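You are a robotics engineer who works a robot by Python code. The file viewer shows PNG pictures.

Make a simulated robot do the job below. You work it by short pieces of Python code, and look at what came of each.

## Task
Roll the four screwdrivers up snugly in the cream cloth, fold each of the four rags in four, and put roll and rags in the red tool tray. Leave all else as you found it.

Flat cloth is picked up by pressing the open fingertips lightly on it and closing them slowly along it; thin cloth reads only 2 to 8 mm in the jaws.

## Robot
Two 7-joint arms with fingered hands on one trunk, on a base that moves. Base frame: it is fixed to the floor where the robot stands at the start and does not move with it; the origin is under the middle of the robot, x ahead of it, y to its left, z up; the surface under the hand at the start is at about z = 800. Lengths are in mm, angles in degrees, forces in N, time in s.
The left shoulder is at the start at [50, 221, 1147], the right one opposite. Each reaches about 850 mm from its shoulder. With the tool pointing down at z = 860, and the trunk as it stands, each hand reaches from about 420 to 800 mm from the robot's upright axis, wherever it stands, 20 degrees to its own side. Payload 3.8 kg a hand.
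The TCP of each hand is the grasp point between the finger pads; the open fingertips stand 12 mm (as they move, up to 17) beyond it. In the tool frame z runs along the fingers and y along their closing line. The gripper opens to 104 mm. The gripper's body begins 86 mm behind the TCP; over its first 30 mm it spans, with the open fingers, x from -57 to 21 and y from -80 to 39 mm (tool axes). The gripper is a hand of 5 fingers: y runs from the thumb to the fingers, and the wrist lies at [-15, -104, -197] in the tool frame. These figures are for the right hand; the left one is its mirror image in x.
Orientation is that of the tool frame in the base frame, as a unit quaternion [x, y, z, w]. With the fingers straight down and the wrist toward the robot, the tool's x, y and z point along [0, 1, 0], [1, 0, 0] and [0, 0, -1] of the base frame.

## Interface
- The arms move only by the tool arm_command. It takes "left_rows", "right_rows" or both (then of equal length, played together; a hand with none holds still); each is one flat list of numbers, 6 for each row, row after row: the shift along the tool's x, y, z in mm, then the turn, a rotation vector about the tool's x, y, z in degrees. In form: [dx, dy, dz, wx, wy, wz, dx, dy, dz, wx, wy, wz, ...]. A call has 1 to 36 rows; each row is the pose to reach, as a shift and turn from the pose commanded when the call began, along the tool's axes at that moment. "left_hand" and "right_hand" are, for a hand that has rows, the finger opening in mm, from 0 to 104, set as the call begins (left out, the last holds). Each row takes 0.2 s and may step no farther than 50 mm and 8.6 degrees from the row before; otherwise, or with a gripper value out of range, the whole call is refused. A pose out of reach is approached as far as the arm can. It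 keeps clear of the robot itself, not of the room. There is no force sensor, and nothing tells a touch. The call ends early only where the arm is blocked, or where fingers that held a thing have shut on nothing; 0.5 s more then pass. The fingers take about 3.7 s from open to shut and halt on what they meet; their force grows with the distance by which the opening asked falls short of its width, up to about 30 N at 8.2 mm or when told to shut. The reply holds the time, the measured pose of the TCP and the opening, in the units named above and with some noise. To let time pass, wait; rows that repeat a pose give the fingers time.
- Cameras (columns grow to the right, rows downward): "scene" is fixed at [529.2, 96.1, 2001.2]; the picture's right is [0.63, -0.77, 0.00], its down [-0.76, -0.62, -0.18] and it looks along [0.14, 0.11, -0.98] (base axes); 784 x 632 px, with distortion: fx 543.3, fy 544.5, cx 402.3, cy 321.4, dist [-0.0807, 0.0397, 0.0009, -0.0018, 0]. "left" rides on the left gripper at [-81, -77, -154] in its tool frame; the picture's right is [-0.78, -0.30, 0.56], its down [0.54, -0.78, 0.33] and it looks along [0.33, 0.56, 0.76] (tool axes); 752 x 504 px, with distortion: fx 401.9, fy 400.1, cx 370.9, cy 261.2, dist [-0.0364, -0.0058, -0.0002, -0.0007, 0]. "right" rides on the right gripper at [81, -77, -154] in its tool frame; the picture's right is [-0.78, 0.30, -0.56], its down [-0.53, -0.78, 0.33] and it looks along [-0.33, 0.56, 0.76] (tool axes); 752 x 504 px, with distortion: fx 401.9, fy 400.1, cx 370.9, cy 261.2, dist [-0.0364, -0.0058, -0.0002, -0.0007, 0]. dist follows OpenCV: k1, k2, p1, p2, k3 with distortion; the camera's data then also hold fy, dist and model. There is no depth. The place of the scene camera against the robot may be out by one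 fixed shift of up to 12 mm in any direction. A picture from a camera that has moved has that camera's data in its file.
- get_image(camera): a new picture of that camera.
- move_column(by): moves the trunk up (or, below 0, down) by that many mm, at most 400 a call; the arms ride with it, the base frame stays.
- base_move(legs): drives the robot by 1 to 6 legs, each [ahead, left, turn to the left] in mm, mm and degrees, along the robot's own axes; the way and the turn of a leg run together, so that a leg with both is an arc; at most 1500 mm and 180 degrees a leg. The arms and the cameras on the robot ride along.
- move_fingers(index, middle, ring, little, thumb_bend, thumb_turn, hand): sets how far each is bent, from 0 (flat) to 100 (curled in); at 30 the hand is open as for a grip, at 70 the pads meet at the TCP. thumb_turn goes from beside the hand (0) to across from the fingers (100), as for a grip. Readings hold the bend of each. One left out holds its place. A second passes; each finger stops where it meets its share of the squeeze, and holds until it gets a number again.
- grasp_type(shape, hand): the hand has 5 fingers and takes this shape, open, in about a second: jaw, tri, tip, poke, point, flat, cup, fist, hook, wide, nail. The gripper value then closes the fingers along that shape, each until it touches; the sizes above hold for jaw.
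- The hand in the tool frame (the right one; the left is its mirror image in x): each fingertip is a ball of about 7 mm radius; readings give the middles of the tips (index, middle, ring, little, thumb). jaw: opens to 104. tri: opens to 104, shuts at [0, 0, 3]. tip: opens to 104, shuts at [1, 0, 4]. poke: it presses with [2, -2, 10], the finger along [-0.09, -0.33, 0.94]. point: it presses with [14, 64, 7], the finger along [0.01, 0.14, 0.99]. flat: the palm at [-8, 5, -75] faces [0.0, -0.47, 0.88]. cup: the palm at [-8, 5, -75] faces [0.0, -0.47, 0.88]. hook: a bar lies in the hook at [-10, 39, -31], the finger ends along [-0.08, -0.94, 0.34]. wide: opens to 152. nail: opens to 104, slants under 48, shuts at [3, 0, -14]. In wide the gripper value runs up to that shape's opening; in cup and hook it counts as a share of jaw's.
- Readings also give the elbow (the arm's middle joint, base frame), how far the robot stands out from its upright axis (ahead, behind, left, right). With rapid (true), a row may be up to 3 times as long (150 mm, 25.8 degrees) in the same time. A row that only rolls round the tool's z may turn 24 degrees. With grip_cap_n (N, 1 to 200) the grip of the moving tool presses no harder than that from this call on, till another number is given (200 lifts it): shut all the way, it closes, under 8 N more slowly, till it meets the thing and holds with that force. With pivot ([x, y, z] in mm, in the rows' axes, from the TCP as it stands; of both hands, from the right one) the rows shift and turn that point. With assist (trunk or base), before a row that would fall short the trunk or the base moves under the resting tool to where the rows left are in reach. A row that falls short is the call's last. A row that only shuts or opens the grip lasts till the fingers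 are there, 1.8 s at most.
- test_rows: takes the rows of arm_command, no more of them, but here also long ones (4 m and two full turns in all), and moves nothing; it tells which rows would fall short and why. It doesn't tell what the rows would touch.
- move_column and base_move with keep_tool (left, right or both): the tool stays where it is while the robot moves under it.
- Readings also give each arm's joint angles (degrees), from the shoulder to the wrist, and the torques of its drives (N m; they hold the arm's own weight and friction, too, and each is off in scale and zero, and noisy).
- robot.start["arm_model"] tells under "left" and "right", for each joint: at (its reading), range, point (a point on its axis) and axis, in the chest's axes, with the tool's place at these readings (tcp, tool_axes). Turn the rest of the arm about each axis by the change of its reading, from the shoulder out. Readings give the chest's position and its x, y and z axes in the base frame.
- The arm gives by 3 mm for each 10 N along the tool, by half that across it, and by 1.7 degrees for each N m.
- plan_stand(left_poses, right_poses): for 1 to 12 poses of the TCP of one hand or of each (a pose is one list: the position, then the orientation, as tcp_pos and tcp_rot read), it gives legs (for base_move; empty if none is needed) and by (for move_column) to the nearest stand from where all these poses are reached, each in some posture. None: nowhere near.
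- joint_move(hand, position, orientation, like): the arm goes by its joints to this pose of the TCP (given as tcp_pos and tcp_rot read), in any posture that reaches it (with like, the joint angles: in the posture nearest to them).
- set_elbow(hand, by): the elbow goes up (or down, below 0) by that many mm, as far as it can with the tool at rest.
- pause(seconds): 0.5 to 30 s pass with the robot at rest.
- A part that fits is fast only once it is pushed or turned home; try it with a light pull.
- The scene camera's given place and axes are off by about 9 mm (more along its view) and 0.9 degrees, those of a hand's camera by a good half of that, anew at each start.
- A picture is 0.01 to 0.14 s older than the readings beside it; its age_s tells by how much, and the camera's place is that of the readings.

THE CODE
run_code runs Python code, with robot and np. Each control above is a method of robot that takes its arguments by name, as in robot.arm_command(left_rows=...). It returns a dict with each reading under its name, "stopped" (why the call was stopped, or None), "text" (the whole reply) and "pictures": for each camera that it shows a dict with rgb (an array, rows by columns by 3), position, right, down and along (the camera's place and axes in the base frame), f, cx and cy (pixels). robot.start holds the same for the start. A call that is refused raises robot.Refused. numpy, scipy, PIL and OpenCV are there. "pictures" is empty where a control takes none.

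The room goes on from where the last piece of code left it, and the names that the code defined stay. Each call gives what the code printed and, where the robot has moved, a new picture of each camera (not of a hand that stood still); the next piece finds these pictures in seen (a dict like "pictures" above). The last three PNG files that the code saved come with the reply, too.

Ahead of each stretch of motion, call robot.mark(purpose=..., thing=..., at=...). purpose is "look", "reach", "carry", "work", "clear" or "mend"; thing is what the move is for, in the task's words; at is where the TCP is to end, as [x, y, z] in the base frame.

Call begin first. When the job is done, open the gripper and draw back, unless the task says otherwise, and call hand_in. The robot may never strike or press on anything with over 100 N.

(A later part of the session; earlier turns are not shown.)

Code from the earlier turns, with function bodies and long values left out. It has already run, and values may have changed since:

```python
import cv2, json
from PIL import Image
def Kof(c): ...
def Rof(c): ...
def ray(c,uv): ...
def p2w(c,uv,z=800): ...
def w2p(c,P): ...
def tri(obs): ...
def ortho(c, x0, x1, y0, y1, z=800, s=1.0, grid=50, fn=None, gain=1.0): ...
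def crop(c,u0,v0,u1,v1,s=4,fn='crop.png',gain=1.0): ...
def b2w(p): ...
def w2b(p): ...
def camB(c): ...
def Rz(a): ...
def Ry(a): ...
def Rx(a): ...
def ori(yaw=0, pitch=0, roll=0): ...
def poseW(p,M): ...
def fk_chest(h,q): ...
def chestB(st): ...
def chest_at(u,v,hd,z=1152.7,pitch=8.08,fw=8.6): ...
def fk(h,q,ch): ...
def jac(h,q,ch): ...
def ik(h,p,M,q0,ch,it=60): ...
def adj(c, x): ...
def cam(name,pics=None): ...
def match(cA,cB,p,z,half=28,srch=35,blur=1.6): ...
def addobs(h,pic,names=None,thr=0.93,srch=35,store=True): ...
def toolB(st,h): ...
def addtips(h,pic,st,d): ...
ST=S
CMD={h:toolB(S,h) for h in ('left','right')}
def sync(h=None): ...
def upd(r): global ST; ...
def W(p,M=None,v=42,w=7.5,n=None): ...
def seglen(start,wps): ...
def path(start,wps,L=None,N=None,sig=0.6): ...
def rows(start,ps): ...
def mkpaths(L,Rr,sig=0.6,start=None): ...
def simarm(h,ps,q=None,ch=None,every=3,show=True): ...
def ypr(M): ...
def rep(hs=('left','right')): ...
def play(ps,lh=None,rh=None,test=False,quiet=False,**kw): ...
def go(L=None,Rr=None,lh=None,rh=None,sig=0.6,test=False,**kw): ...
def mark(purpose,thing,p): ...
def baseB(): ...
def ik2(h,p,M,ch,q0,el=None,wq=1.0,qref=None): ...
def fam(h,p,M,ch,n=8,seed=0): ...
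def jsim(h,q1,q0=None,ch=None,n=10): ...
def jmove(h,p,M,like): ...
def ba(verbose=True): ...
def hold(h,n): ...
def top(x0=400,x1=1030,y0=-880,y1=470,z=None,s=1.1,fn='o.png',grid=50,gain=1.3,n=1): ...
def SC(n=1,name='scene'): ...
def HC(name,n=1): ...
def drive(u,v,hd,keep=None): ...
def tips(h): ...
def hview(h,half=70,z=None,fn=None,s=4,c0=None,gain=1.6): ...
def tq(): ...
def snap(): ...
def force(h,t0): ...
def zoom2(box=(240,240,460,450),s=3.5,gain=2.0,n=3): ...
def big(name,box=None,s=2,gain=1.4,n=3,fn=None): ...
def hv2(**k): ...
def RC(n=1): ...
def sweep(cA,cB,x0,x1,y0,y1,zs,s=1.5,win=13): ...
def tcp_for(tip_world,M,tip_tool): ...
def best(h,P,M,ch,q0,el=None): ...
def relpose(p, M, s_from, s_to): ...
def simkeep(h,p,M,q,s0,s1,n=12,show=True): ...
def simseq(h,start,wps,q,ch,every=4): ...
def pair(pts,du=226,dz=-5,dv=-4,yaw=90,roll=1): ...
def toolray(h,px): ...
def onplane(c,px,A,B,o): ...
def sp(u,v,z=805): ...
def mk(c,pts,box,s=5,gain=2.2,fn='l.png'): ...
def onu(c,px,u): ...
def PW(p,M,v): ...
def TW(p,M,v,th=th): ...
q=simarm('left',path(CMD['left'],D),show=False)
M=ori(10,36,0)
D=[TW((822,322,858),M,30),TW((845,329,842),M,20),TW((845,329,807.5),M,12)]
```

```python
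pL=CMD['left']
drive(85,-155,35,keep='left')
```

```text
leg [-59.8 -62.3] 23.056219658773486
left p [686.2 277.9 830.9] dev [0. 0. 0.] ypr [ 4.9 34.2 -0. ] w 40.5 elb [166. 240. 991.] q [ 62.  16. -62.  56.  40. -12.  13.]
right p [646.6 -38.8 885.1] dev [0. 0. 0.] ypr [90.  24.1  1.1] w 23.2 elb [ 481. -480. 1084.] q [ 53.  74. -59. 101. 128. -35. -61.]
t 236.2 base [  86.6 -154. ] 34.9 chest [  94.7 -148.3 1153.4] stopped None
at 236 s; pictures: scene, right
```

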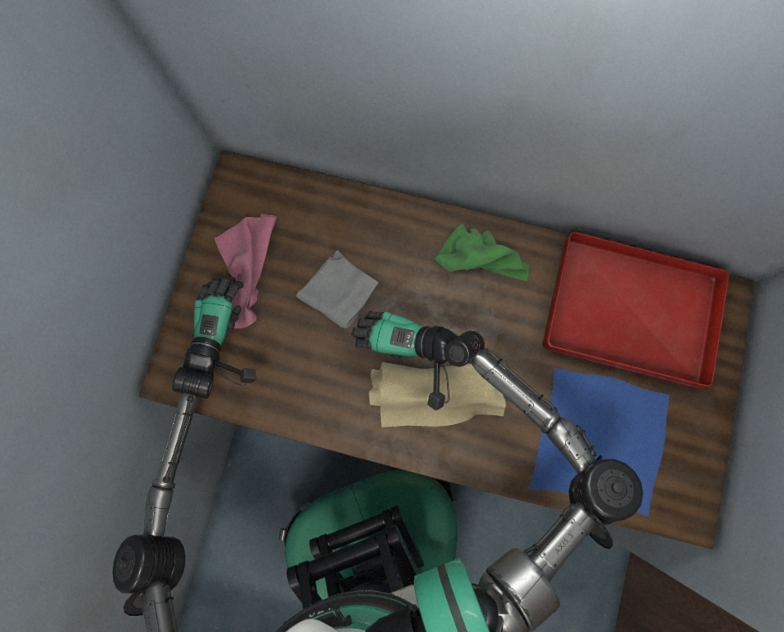

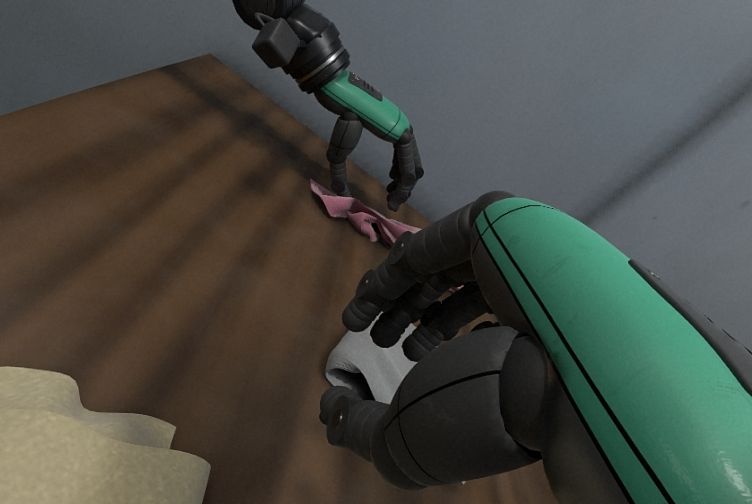

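```python
print(robot.test_rows(left_rows=[0,0,0,0,0,0])['text']); print(tips('left').round(1))
cs,cl,cr=HC('scene',2),HC('left',2),HC('right',3)
mk(cr,[],(290,150,430,260),s=7,gain=2.2,fn='r.png')
go([TW((445,190,812),ori(0,34,0),35)],test=True)
```

```text
every row is in reach
left fingertips at the last pose, as now bent (base frame): [[527.0, 551.0, 843.0], [519.0, 566.0, 843.0], [508.0, 579.0, 846.0], [497.0, 589.0, 858.0], [484.0, 532.0, 812.0]]
[[711.2 273.6 843.1]
 [709.7 290.7 842.5]
 [706.  308.1 846.1]
 [700.2 321.  857.9]
 [663.7 275.  812.3]]
left 0 [668.3 270.7 830.8] q [ 58.  19. -58.  63.  35. -15.  15.] err 0.1 0.0 elb [145. 244. 977.] wr [470. 270. 935.]
left 3 [576.  233.9 830.2] q [ 40.  32. -48.  92.  24. -24.  22.] err 0.0 0.0 elb [ 49. 254. 938.] wr [378. 240. 935.]
left 6 [483.6 197.1 829.7] q [ 23.  43. -41. 114.  17. -25.  27.] err 0.0 0.0 elb [-40. 252. 934.] wr [287. 211. 935.]
left 7 [465.7 190.  829.6] q [ 19.  45. -39. 117.  15. -25.  28.] err 0.0 0.0 elb [-57. 250. 937.] wr [269. 205. 935.]
8 rows: every row is in reach
left fingertips at the last pose, as now bent (base frame): [[366.0, 375.0, 842.0], [359.0, 391.0, 842.0], [349.0, 405.0, 845.0], [339.0, 416.0, 857.0], [321.0, 360.0, 811.0]]
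at 236 s; pictures: scene, r.png
```

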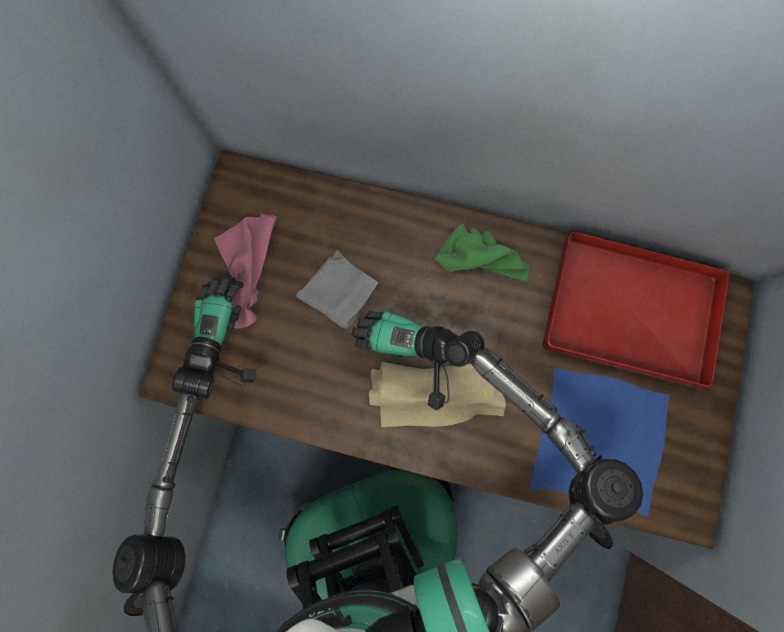

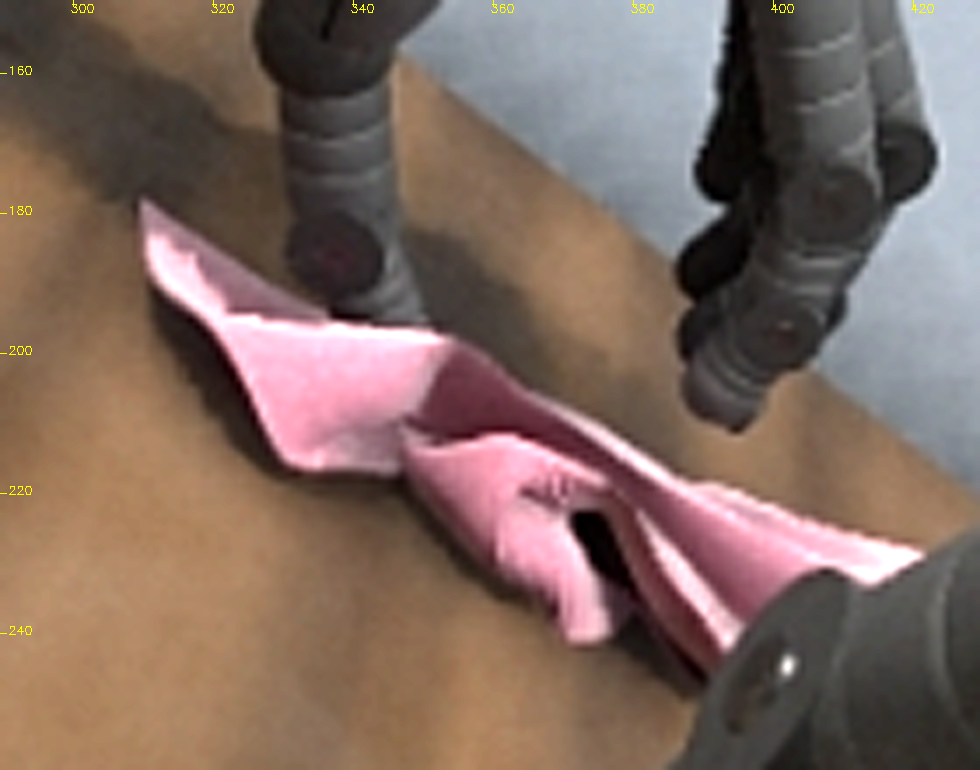

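```python
M=ori(0,34,0)
go([TW((660,274,809),ori(5,34,0),10),TW((441,200,809),M,35)],quiet=True)
mark('reach','pink rag',(412,195,803))
go([TW((440,200,832),M,18),TW((375,200,832),ori(0,40,0),30),TW((358,200,790),ori(0,42,0),25)])
top(340,720,60,360,s=2.4,n=3,z=805)
```

```text
left p [376.8 199.5 810.3] dev [ 0.7 -0.5  0. ] ypr [ 0.1 41.7  0.1] w 39.5 elb [-156.  209.  953.] q [-11.  50. -20. 124.   5.  -5.  30.]
t 240.5 base [  86.6 -154. ] 34.9 chest [  95.1 -148.2 1153.4] stopped None
at 241 s; pictures: scene, left, o.png
```

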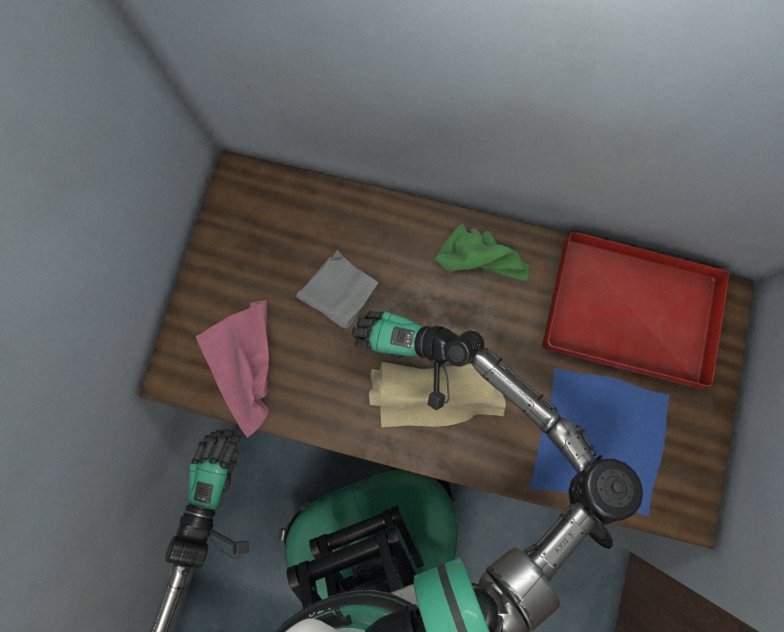

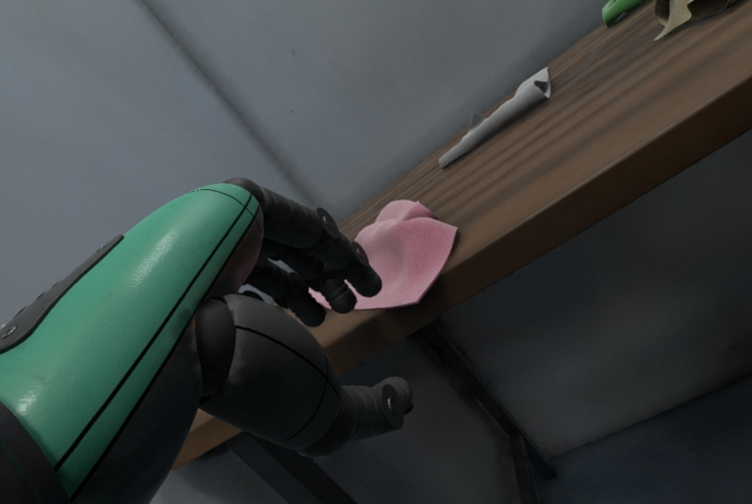

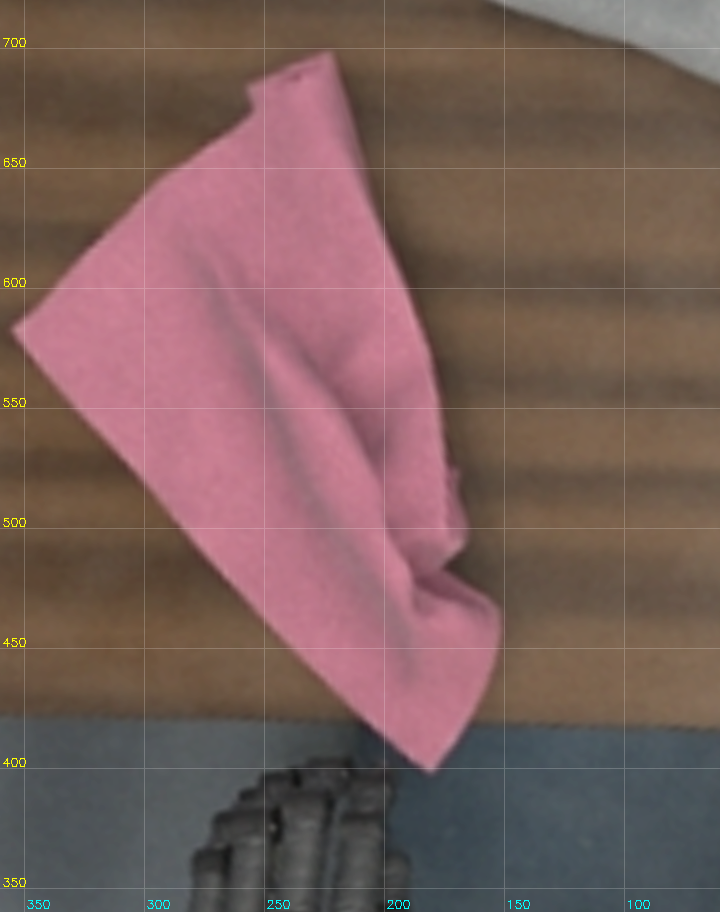

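```python
cl=HC('left',2); print(onu(cl,(416,304),399).round(1),p2w(cl,np.array((416,304.)),801).round(1))
M=ori(28,42,0)
go([TW((385,180,786),ori(15,42,0),22,(0,-26,3)),TW((408,183,785),M,14,(0,-26,3))],lh=38)
big('left',box=(280,200,520,450),s=3.5,gain=2.4); print(tips('left').round(1))
```

```text
[399.  180.9 802.9] [403.8 182.5 801. ]
left p [424.2 191.  805.1] dev [ 0.9 -0.2  0.5] ypr [28.4 41.9 -0. ] w 37.0 elb [-74. -16. 873.] q [-18.  -2. -16. 121. -27. -19.  19.]
t 242.0 base [  86.6 -154. ] 34.9 chest [  95.  -148.1 1153.4] stopped None
[[446.2 196.1 818.7]
 [438.5 211.3 819.6]
 [428.4 225.5 823.1]
 [416.2 234.7 833.7]
 [408.7 182.3 784.9]]
at 242 s; pictures: scene, left, left.png
```

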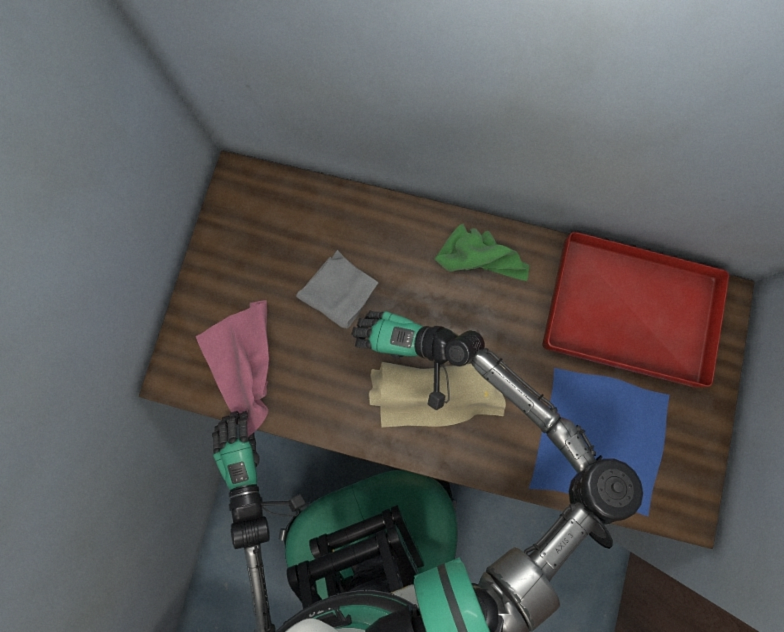

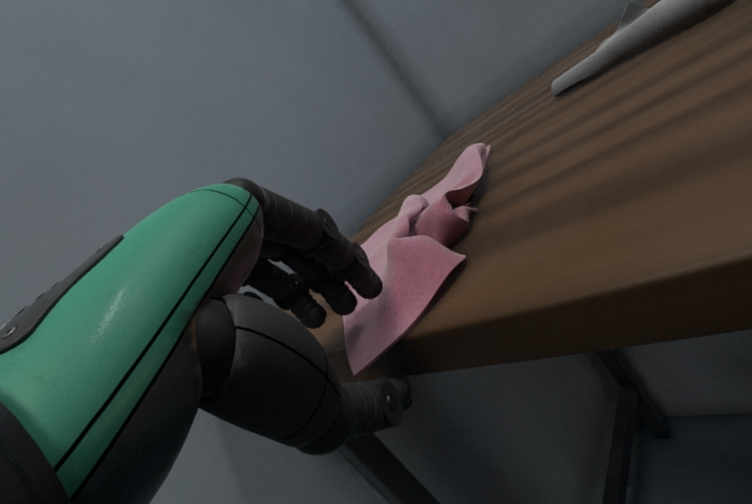

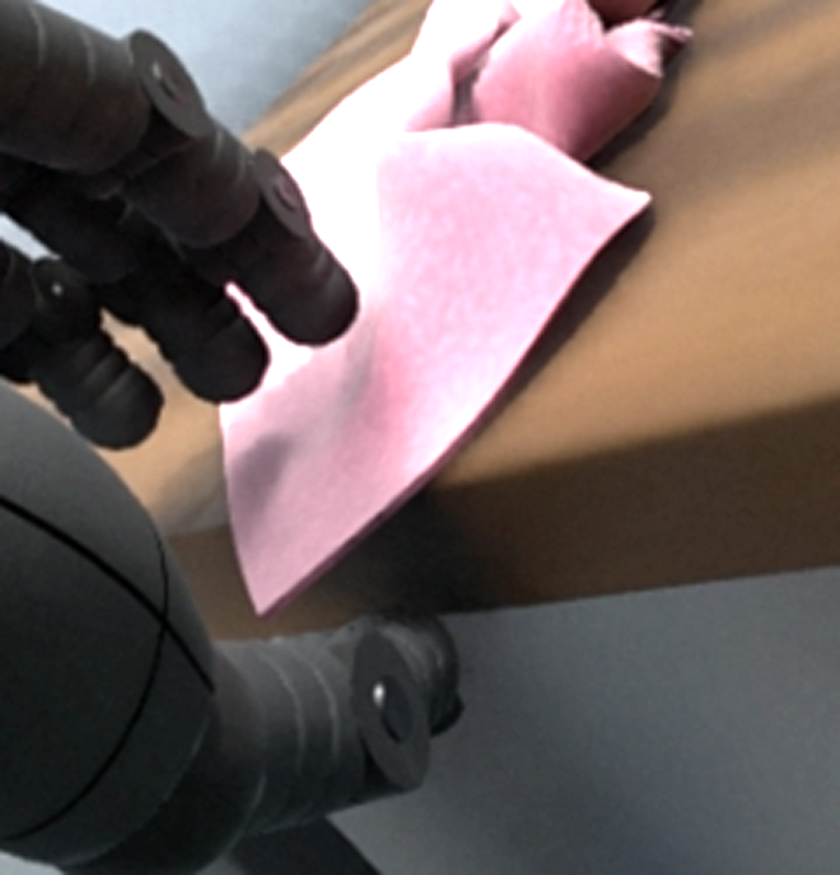

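```python
cl=HC('left',2); print(onu(cl,(354,375),399).round(1),p2w(cl,np.array((354,375.)),802).round(1))
pe=tcp_for((413,184.5,809),M,(0,-7,4)); p0=CMD['left'][0]; print(p0,pe)
go([W([*(p0+(pe-p0)*0.6)[:2],pe[2]],n=3),W(pe,n=3)],lh=0,sig=0,grip_cap_n=25)
big('left',box=(280,200,520,450),s=3.5,gain=2.4); print(ST['left_fingertips'])
```

```text
[399.  182.9 804.4] [401.9 188.1 802. ]
[423.3 191.1 804.6] [415.2 185.7 816.7]
left p [415.9 185.3 817.9] dev [ 0.6 -0.4  1.2] ypr [28.4 41.9 -0. ] w 0.0 elb [-82. -20. 877.] q [-20.  -1. -17. 125. -27. -20.  18.]
t 243.6 base [  86.6 -154. ] 34.9 chest [  95.  -148.3 1153.4] stopped None
[[-7.4, 3.0, 4.3], [11.3, 2.1, 5.4], [27.7, 7.0, 0.4], [42.7, 5.4, -11.6], [0.1, -9.4, 4.0]]
at 244 s; pictures: scene, left, left.png
```

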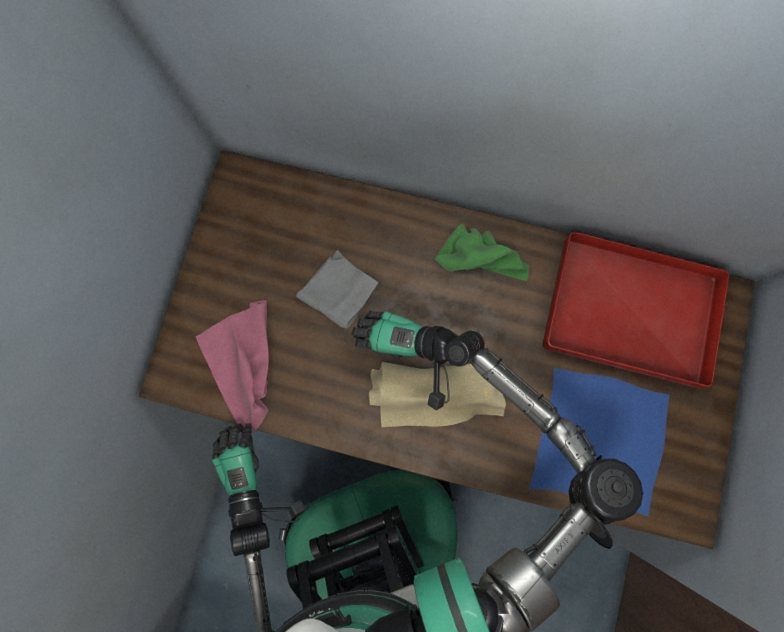

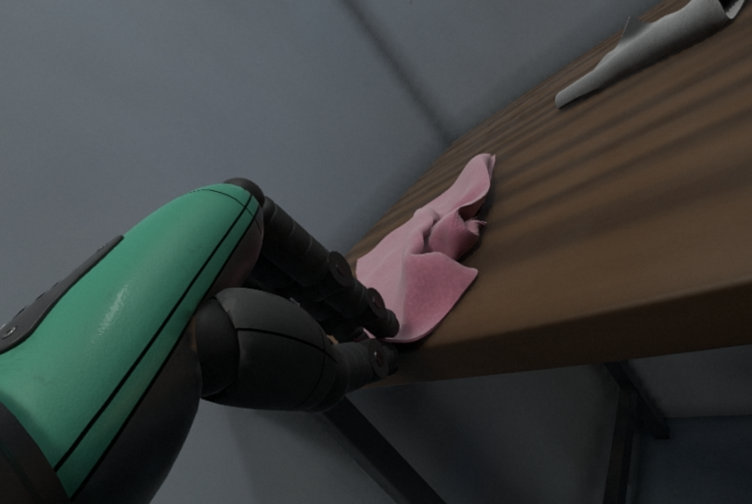

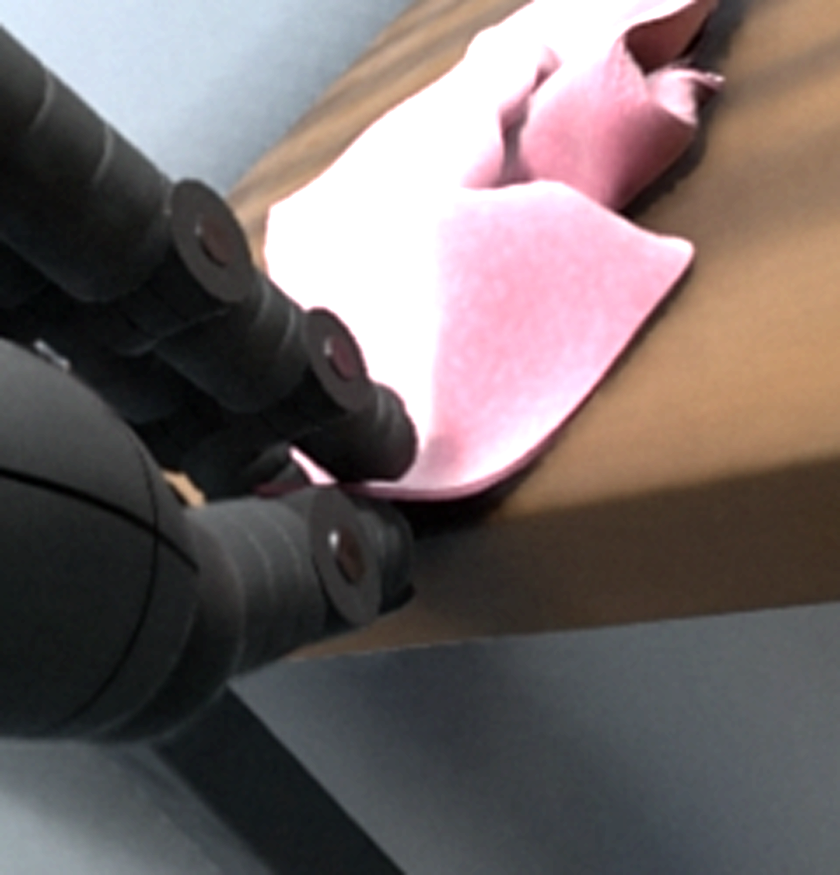

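```python
mark('work','pink rag',(520,190,1175))
L=[W((440,188,880),ori(35,42,0),v=28),W((510,190,1060),ori(60,45,0),v=42),W((520,190,1175),ori(75,48,0),v=36)]
go(L,test=True)
```

```text
left 0 [420.6 186.2 830.4] q [-19.  -3. -17. 126. -28. -23.  17.] err 0.0 0.0 elb [-73. -26. 876.] wr [231.  96. 907.]
left 3 [452.7 188.4 912.6] q [-13. -19. -24. 129. -46. -35.  17.] err 0.0 0.0 elb [  2. -75. 885.] wr [281.  66. 987.]
left 6 [ 495.   189.6 1021.6] q [ 14. -19. -35. 119. -67. -67.  34.] err 0.0 0.0 elb [106.  -8. 882.] wr [ 360.   25. 1090.]
left 9 [ 515.6  190.  1124.9] q [ 42. -21. -38. 104. -71. -92.  37.] err 0.1 0.0 elb [208.  52. 941.] wr [ 423.   -5. 1184.]
left 11 [ 520.  190. 1175.] q [  56.  -21.  -39.   95.  -70. -102.   38.] err 0.0 0.0 elb [245.  78. 988.] wr [ 450.  -15. 1229.]
12 rows: every row is in reach
left fingertips at the last pose, as now bent (base frame): [[396.0, 400.0, 1175.0], [379.0, 397.0, 1173.0], [362.0, 393.0, 1180.0], [349.0, 381.0, 1187.0], [390.0, 390.0, 1165.0]]
at 244 s; pictures: scene
```

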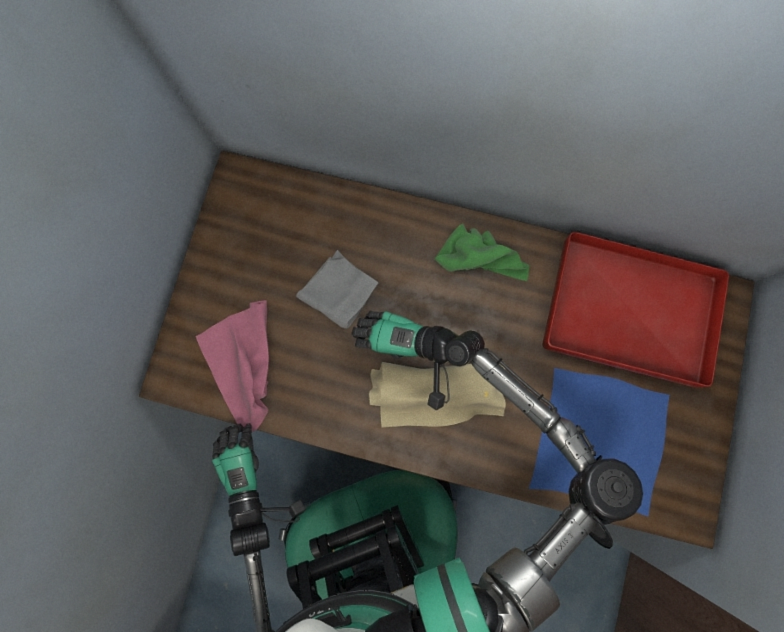

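```python
go(L)
```

```text
left p [ 521.1  190.5 1175.3] dev [1.1 0.5 0.3] ypr [74.4 47.9  0.4] w 0.0 elb [ 251.  147. 1025.] q [  69.   -9.  -50.   95.  -51. -115.   46.]
t 247.2 base [  86.6 -154. ] 34.9 chest [  95.1 -148.  1153.3] stopped None
at 247 s; pictures: scene, left
```

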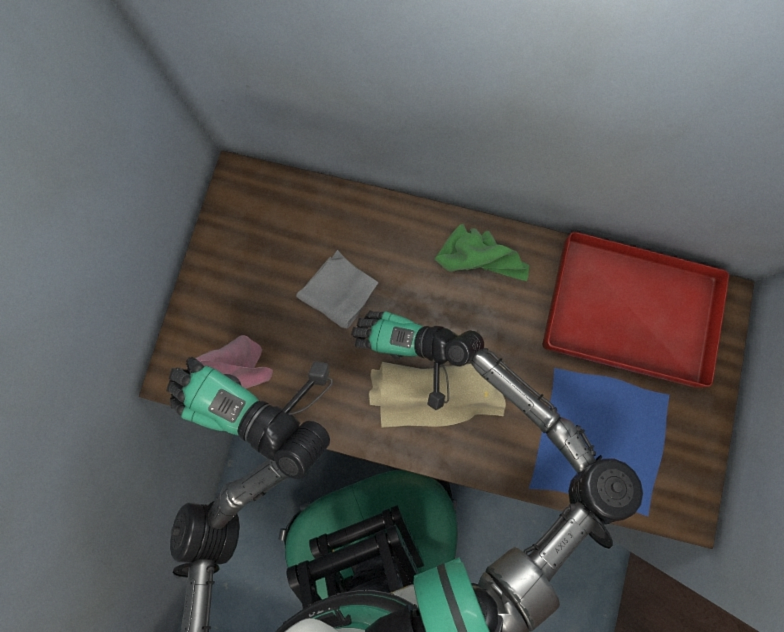

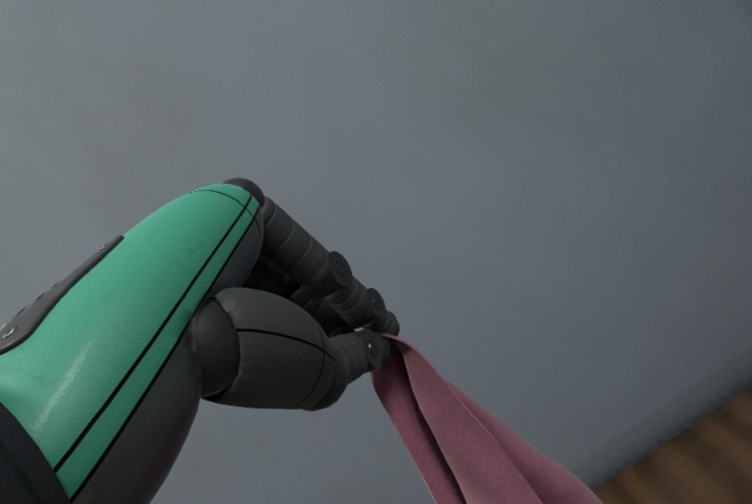

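```python
cs,cl,cr=HC('scene',5),HC('left',2),HC('right',4)
mk(cr,[],(150,0,500,260),s=3.5,gain=2.0,fn='r.png'); mk(cs,[],(170,310,310,430),s=7,gain=1.7,fn='s.png')
```

```text
at 250 s; pictures: r.png, s.png
```

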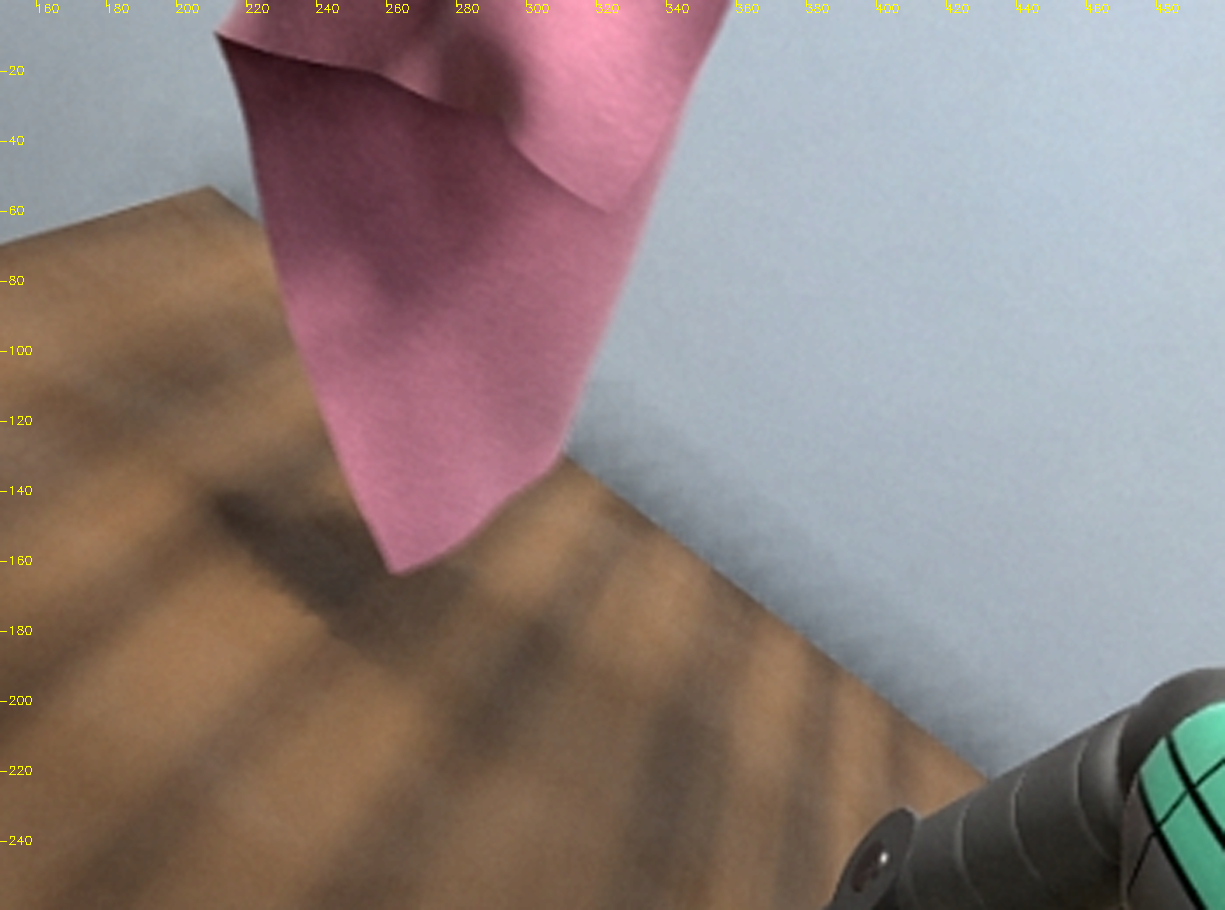

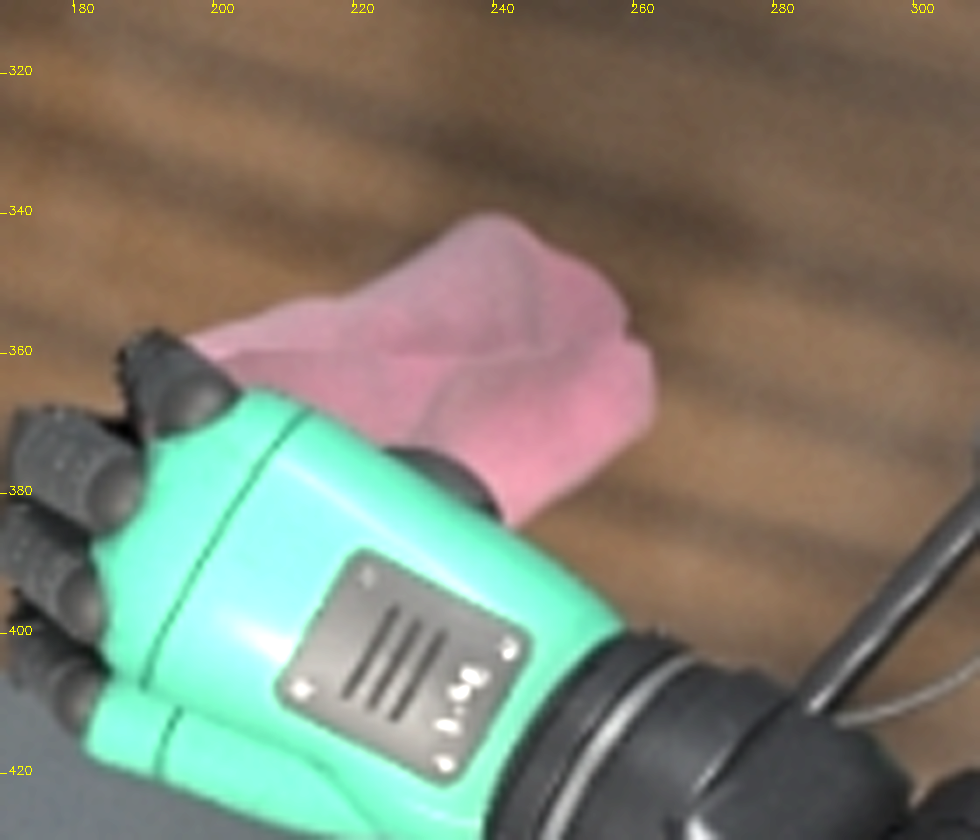

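```python
mark('reach','pink rag',(570,170,930))
Rr=[W((635,10,945),ori(102,52,0))]
go(None,Rr,test=True); go(None,Rr,rh=50)
cs,cl,cr=HC('scene',5),HC('left',2),HC('right',4)
mk(cr,[],(130,0,560,400),s=2.6,gain=2.0,fn='r.png')
```

```text
right 0 [645.3 -33.3 891.9] q [ 51.  73. -57. 100. 134. -35. -67.] err 0.0 0.0 elb [ 481. -480. 1080.] wr [ 669. -216. 1019.]
right 3 [638.5  -4.7 927. ] q [ 43.  66. -46.  94. 154. -43. -89.] err 0.0 0.0 elb [ 481. -464. 1048.] wr [ 686. -212.  997.]
right 5 [635.  10. 945.] q [ 41.  61. -42.  90. 160. -48. -96.] err 0.0 0.0 elb [ 481. -448. 1027.] wr [ 695. -202.  984.]
6 rows: every row is in reach
right fingertips at the last pose, as now bent (base frame): [[557.0, 288.0, 957.0], [570.0, 298.0, 958.0], [584.0, 306.0, 961.0], [602.0, 308.0, 969.0], [576.0, 271.0, 927.0]]
right p [636.2   9.6 945. ] dev [ 1.2 -0.4  0. ] ypr [102.   51.8  -0.2] w 47.0 elb [ 470. -442. 1003.] q [ 34.  57. -31.  90. 150. -50. -90.]
t 252.1 base [  86.6 -154. ] 34.9 chest [  95.5 -148.1 1152.9] stopped None
at 252 s; pictures: scene, right, r.png
```

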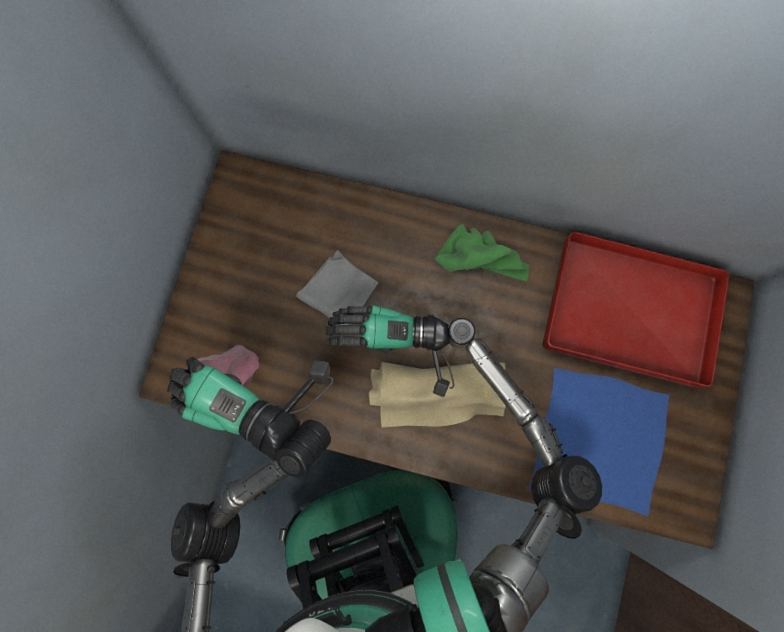

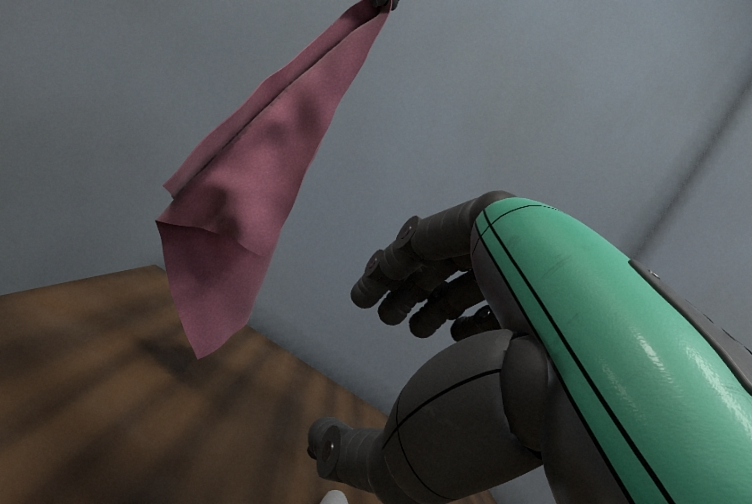

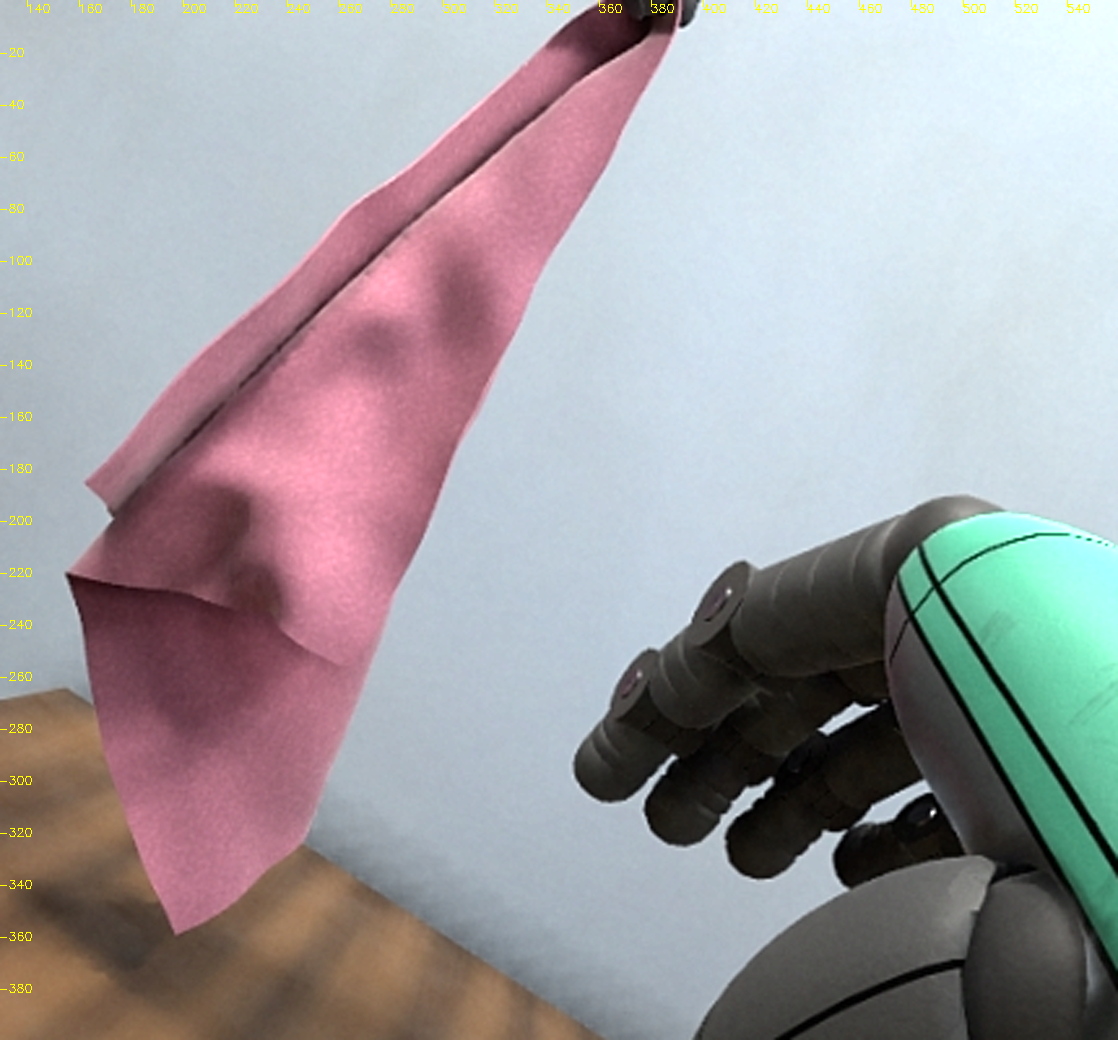

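```python
cs,cl,cr=HC('scene',6),HC('left',4),HC('right',8)
mk(cr,[],(140,160,300,370),s=5.5,gain=2.4,fn='r.png'); mk(cs,[],(180,325,280,405),s=10,gain=1.7,fn='s.png'); mk(cl,[],(350,310,630,504),s=4,gain=2.4,fn='l.png')
```

```text
at 252 s; pictures: r.png, s.png, l.png
```

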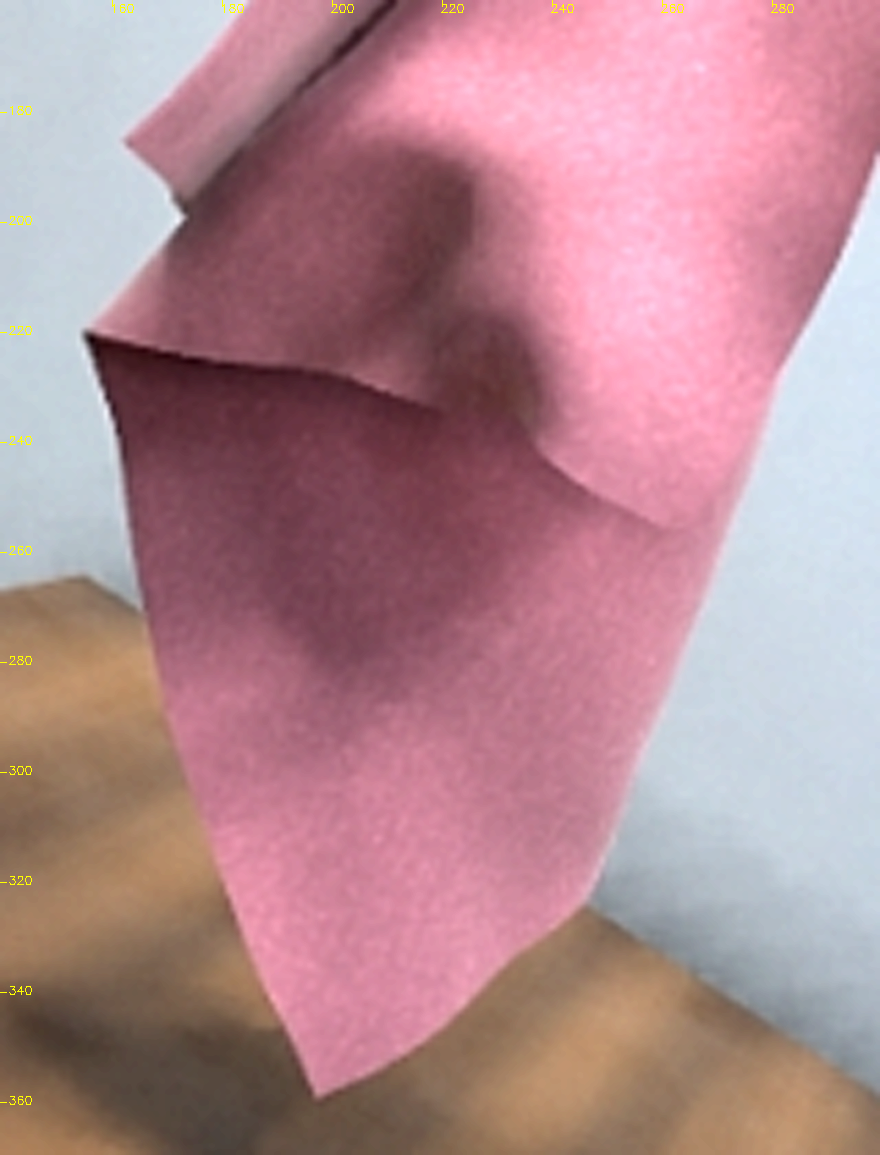

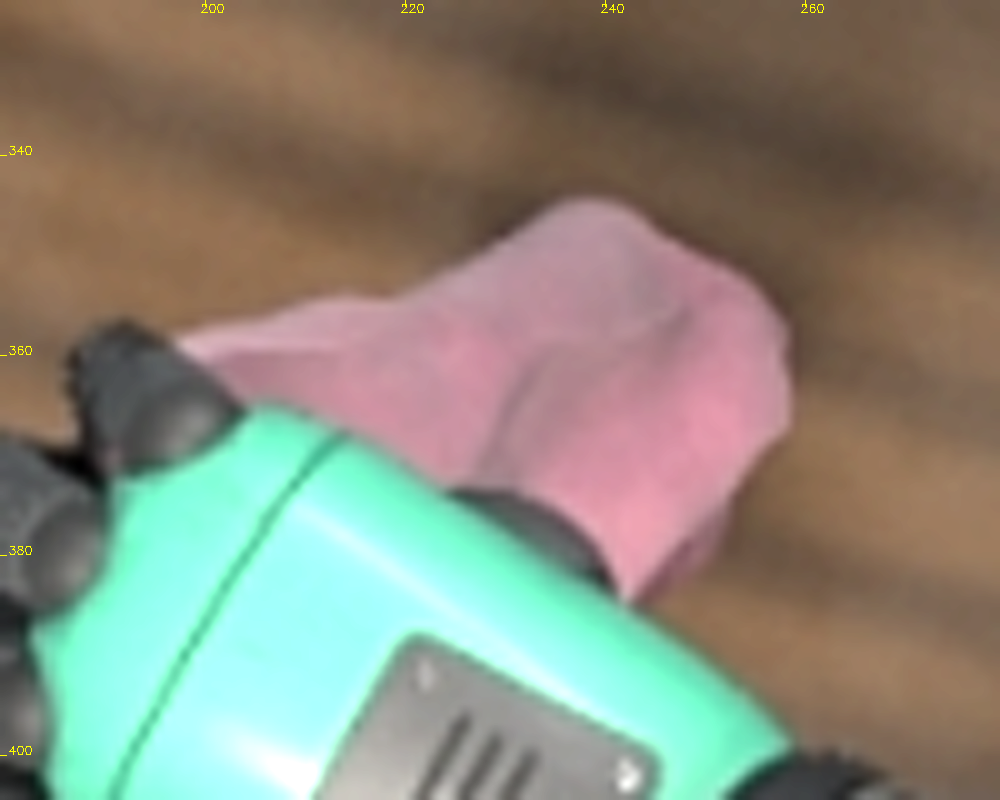

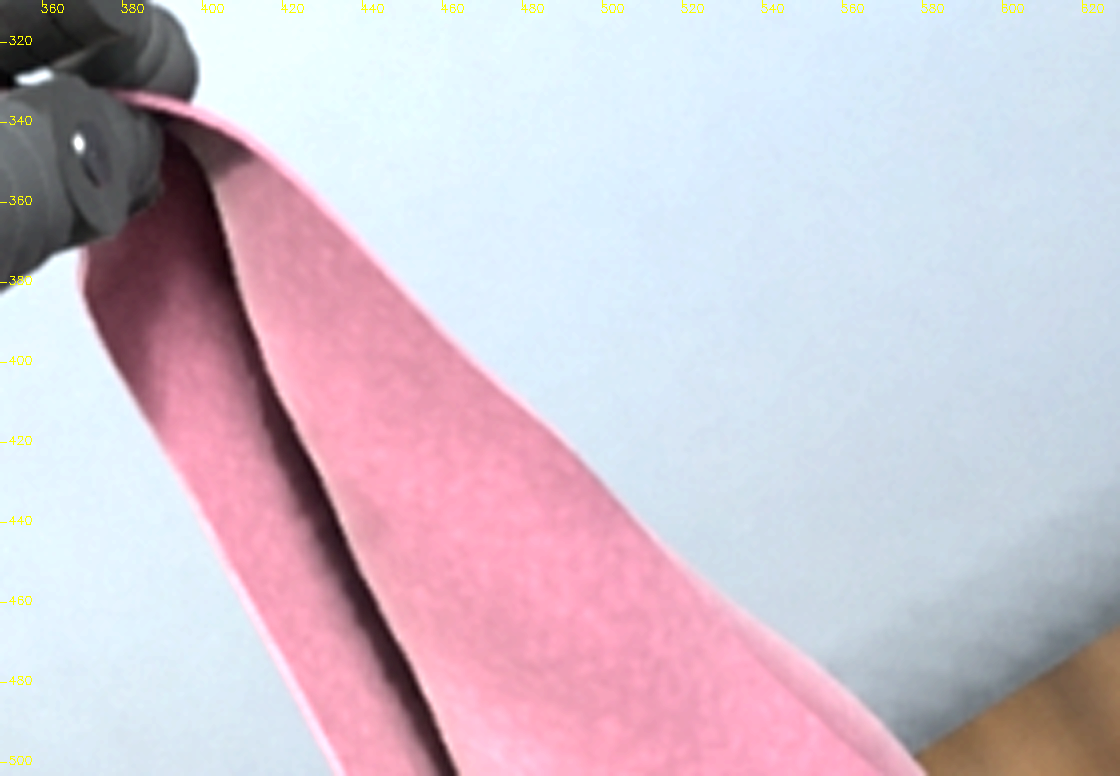

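```python
def epi(c1,px,c2,zs,col,im,box,s):
    P=np.array([p2w(c1,np.array(px,float),z) for z in zs]); q=w2p(c2,P)
    for a,z in zip(q,zs):
        cv2.circle(im,(int((a[0]-box[0]+.5)*s),int((a[1]-box[1]+.5)*s)),3,col,-1)
    return P
def rayp(c,px,ds):
    d=ray(c,np.array(px,float))[0]; d=d/np.linalg.norm(d); return np.array(c['position'])+np.outer(ds,d)
box=(180,315,290,415); s=9
im=mk(cs,[],box,s=s,gain=1.7,fn='s.png'); ds=np.arange(320,461,20)
for px,col in [((156,221),(255,0,0)),((200,228),(255,128,0)),((236,240),(255,255,0)),((262,256),(0,255,0)),((246,323),(0,255,255)),((197,359),(0,0,255)),((163,186),(255,255,255)),((280,226),(0,0,0))]:
    P=rayp(cr,px,ds); q=w2p(cs,P); print(px,P[0].round(),P[3].round(),P[-1].round())
    for i,a in enumerate(q): cv2.circle(im,(int((a[0]-box[0]+.5)*s),int((a[1]-box[1]+.5)*s)),6 if i==3 else 3,col,-1)
Image.fromarray(im).save('s.png')
```

```text
(156, 221) [491. 133. 915.] [472. 188. 902.] [447. 262. 885.]
(200, 228) [516. 143. 927.] [502. 200. 916.] [483. 276. 901.]
(236, 240) [541. 149. 933.] [532. 207. 924.] [519. 285. 911.]
(262, 256) [564. 152. 934.] [559. 211. 924.] [551. 289. 911.]
(246, 323) [584. 141. 887.] [582. 199. 868.] [580. 275. 843.]
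(197, 359) [570. 126. 850.] [566. 181. 824.] [560. 253. 791.]
(163, 186) [481. 134. 939.] [461. 189. 930.] [433. 264. 918.]
(280, 226) [562. 155. 961.] [556. 214. 956.] [548. 294. 950.]
at 252 s; pictures: s.png
```

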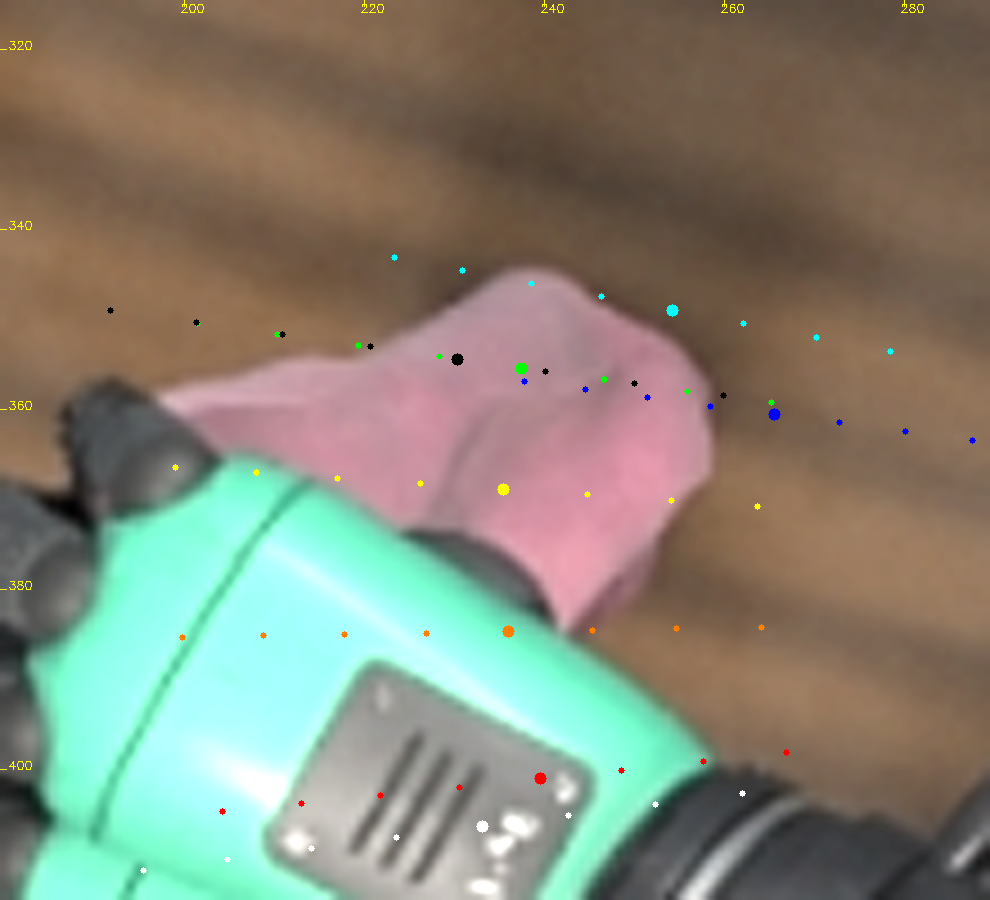

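```python
mark('work','pink rag',(520,180,1175))
L=[W((520,180,1175),ori(15,48,0),w=6)]
go(L,test=True); go(L)
import time; time.sleep(2.0)
cs,cl,cr=HC('scene',3),HC('left',2),HC('right',4)
mk(cr,[],(110,0,430,400),s=2.8,gain=2.3,fn='r.png'); mk(cs,[],(180,315,300,425),s=8,gain=1.7,fn='s.png')
```

```text
left 0 [ 520.   189.4 1175. ] q [  67.   -8.  -49.   99.  -50. -113.   45.] err 0.0 0.0 elb [ 245.  153. 1018.] wr [ 437.  -11. 1229.]
left 3 [ 520.   186.5 1175. ] q [  61.   -1.  -45.  114.  -37. -103.   40.] err 0.0 0.0 elb [217. 175. 989.] wr [ 381.   20. 1229.]
left 6 [ 520.   183.5 1175. ] q [ 55.   5. -38. 124. -19. -91.  34.] err 0.0 0.0 elb [184. 195. 966.] wr [ 336.   68. 1229.]
left 9 [ 520.   180.6 1175. ] q [ 51.  11. -28. 128.   4. -78.  26.] err 0.0 0.0 elb [153. 215. 954.] wr [ 310.  126. 1229.]
left 10 [ 520.  180. 1175.] q [ 51.  12. -26. 128.   9. -76.  24.] err 0.0 0.0 elb [147. 219. 953.] wr [ 307.  138. 1229.]
11 rows: every row is in reach
left fingertips at the last pose, as now bent (base frame): [[402.0, 382.0, 1174.0], [388.0, 397.0, 1172.0], [376.0, 406.0, 1175.0], [361.0, 413.0, 1185.0], [393.0, 385.0, 1171.0]]
left p [ 521.2  180.6 1175.5] dev [1.2 0.6 0.5] ypr [15.2 47.7 -0.2] w 0.0 elb [134. 253. 976.] q [ 55.  20. -31. 127.  12. -75.  31.]
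t 255.0 base [  86.6 -154. ] 34.9 chest [  95.1 -148.  1153.4] stopped None
at 256 s; pictures: scene, left, r.png, s.png
```

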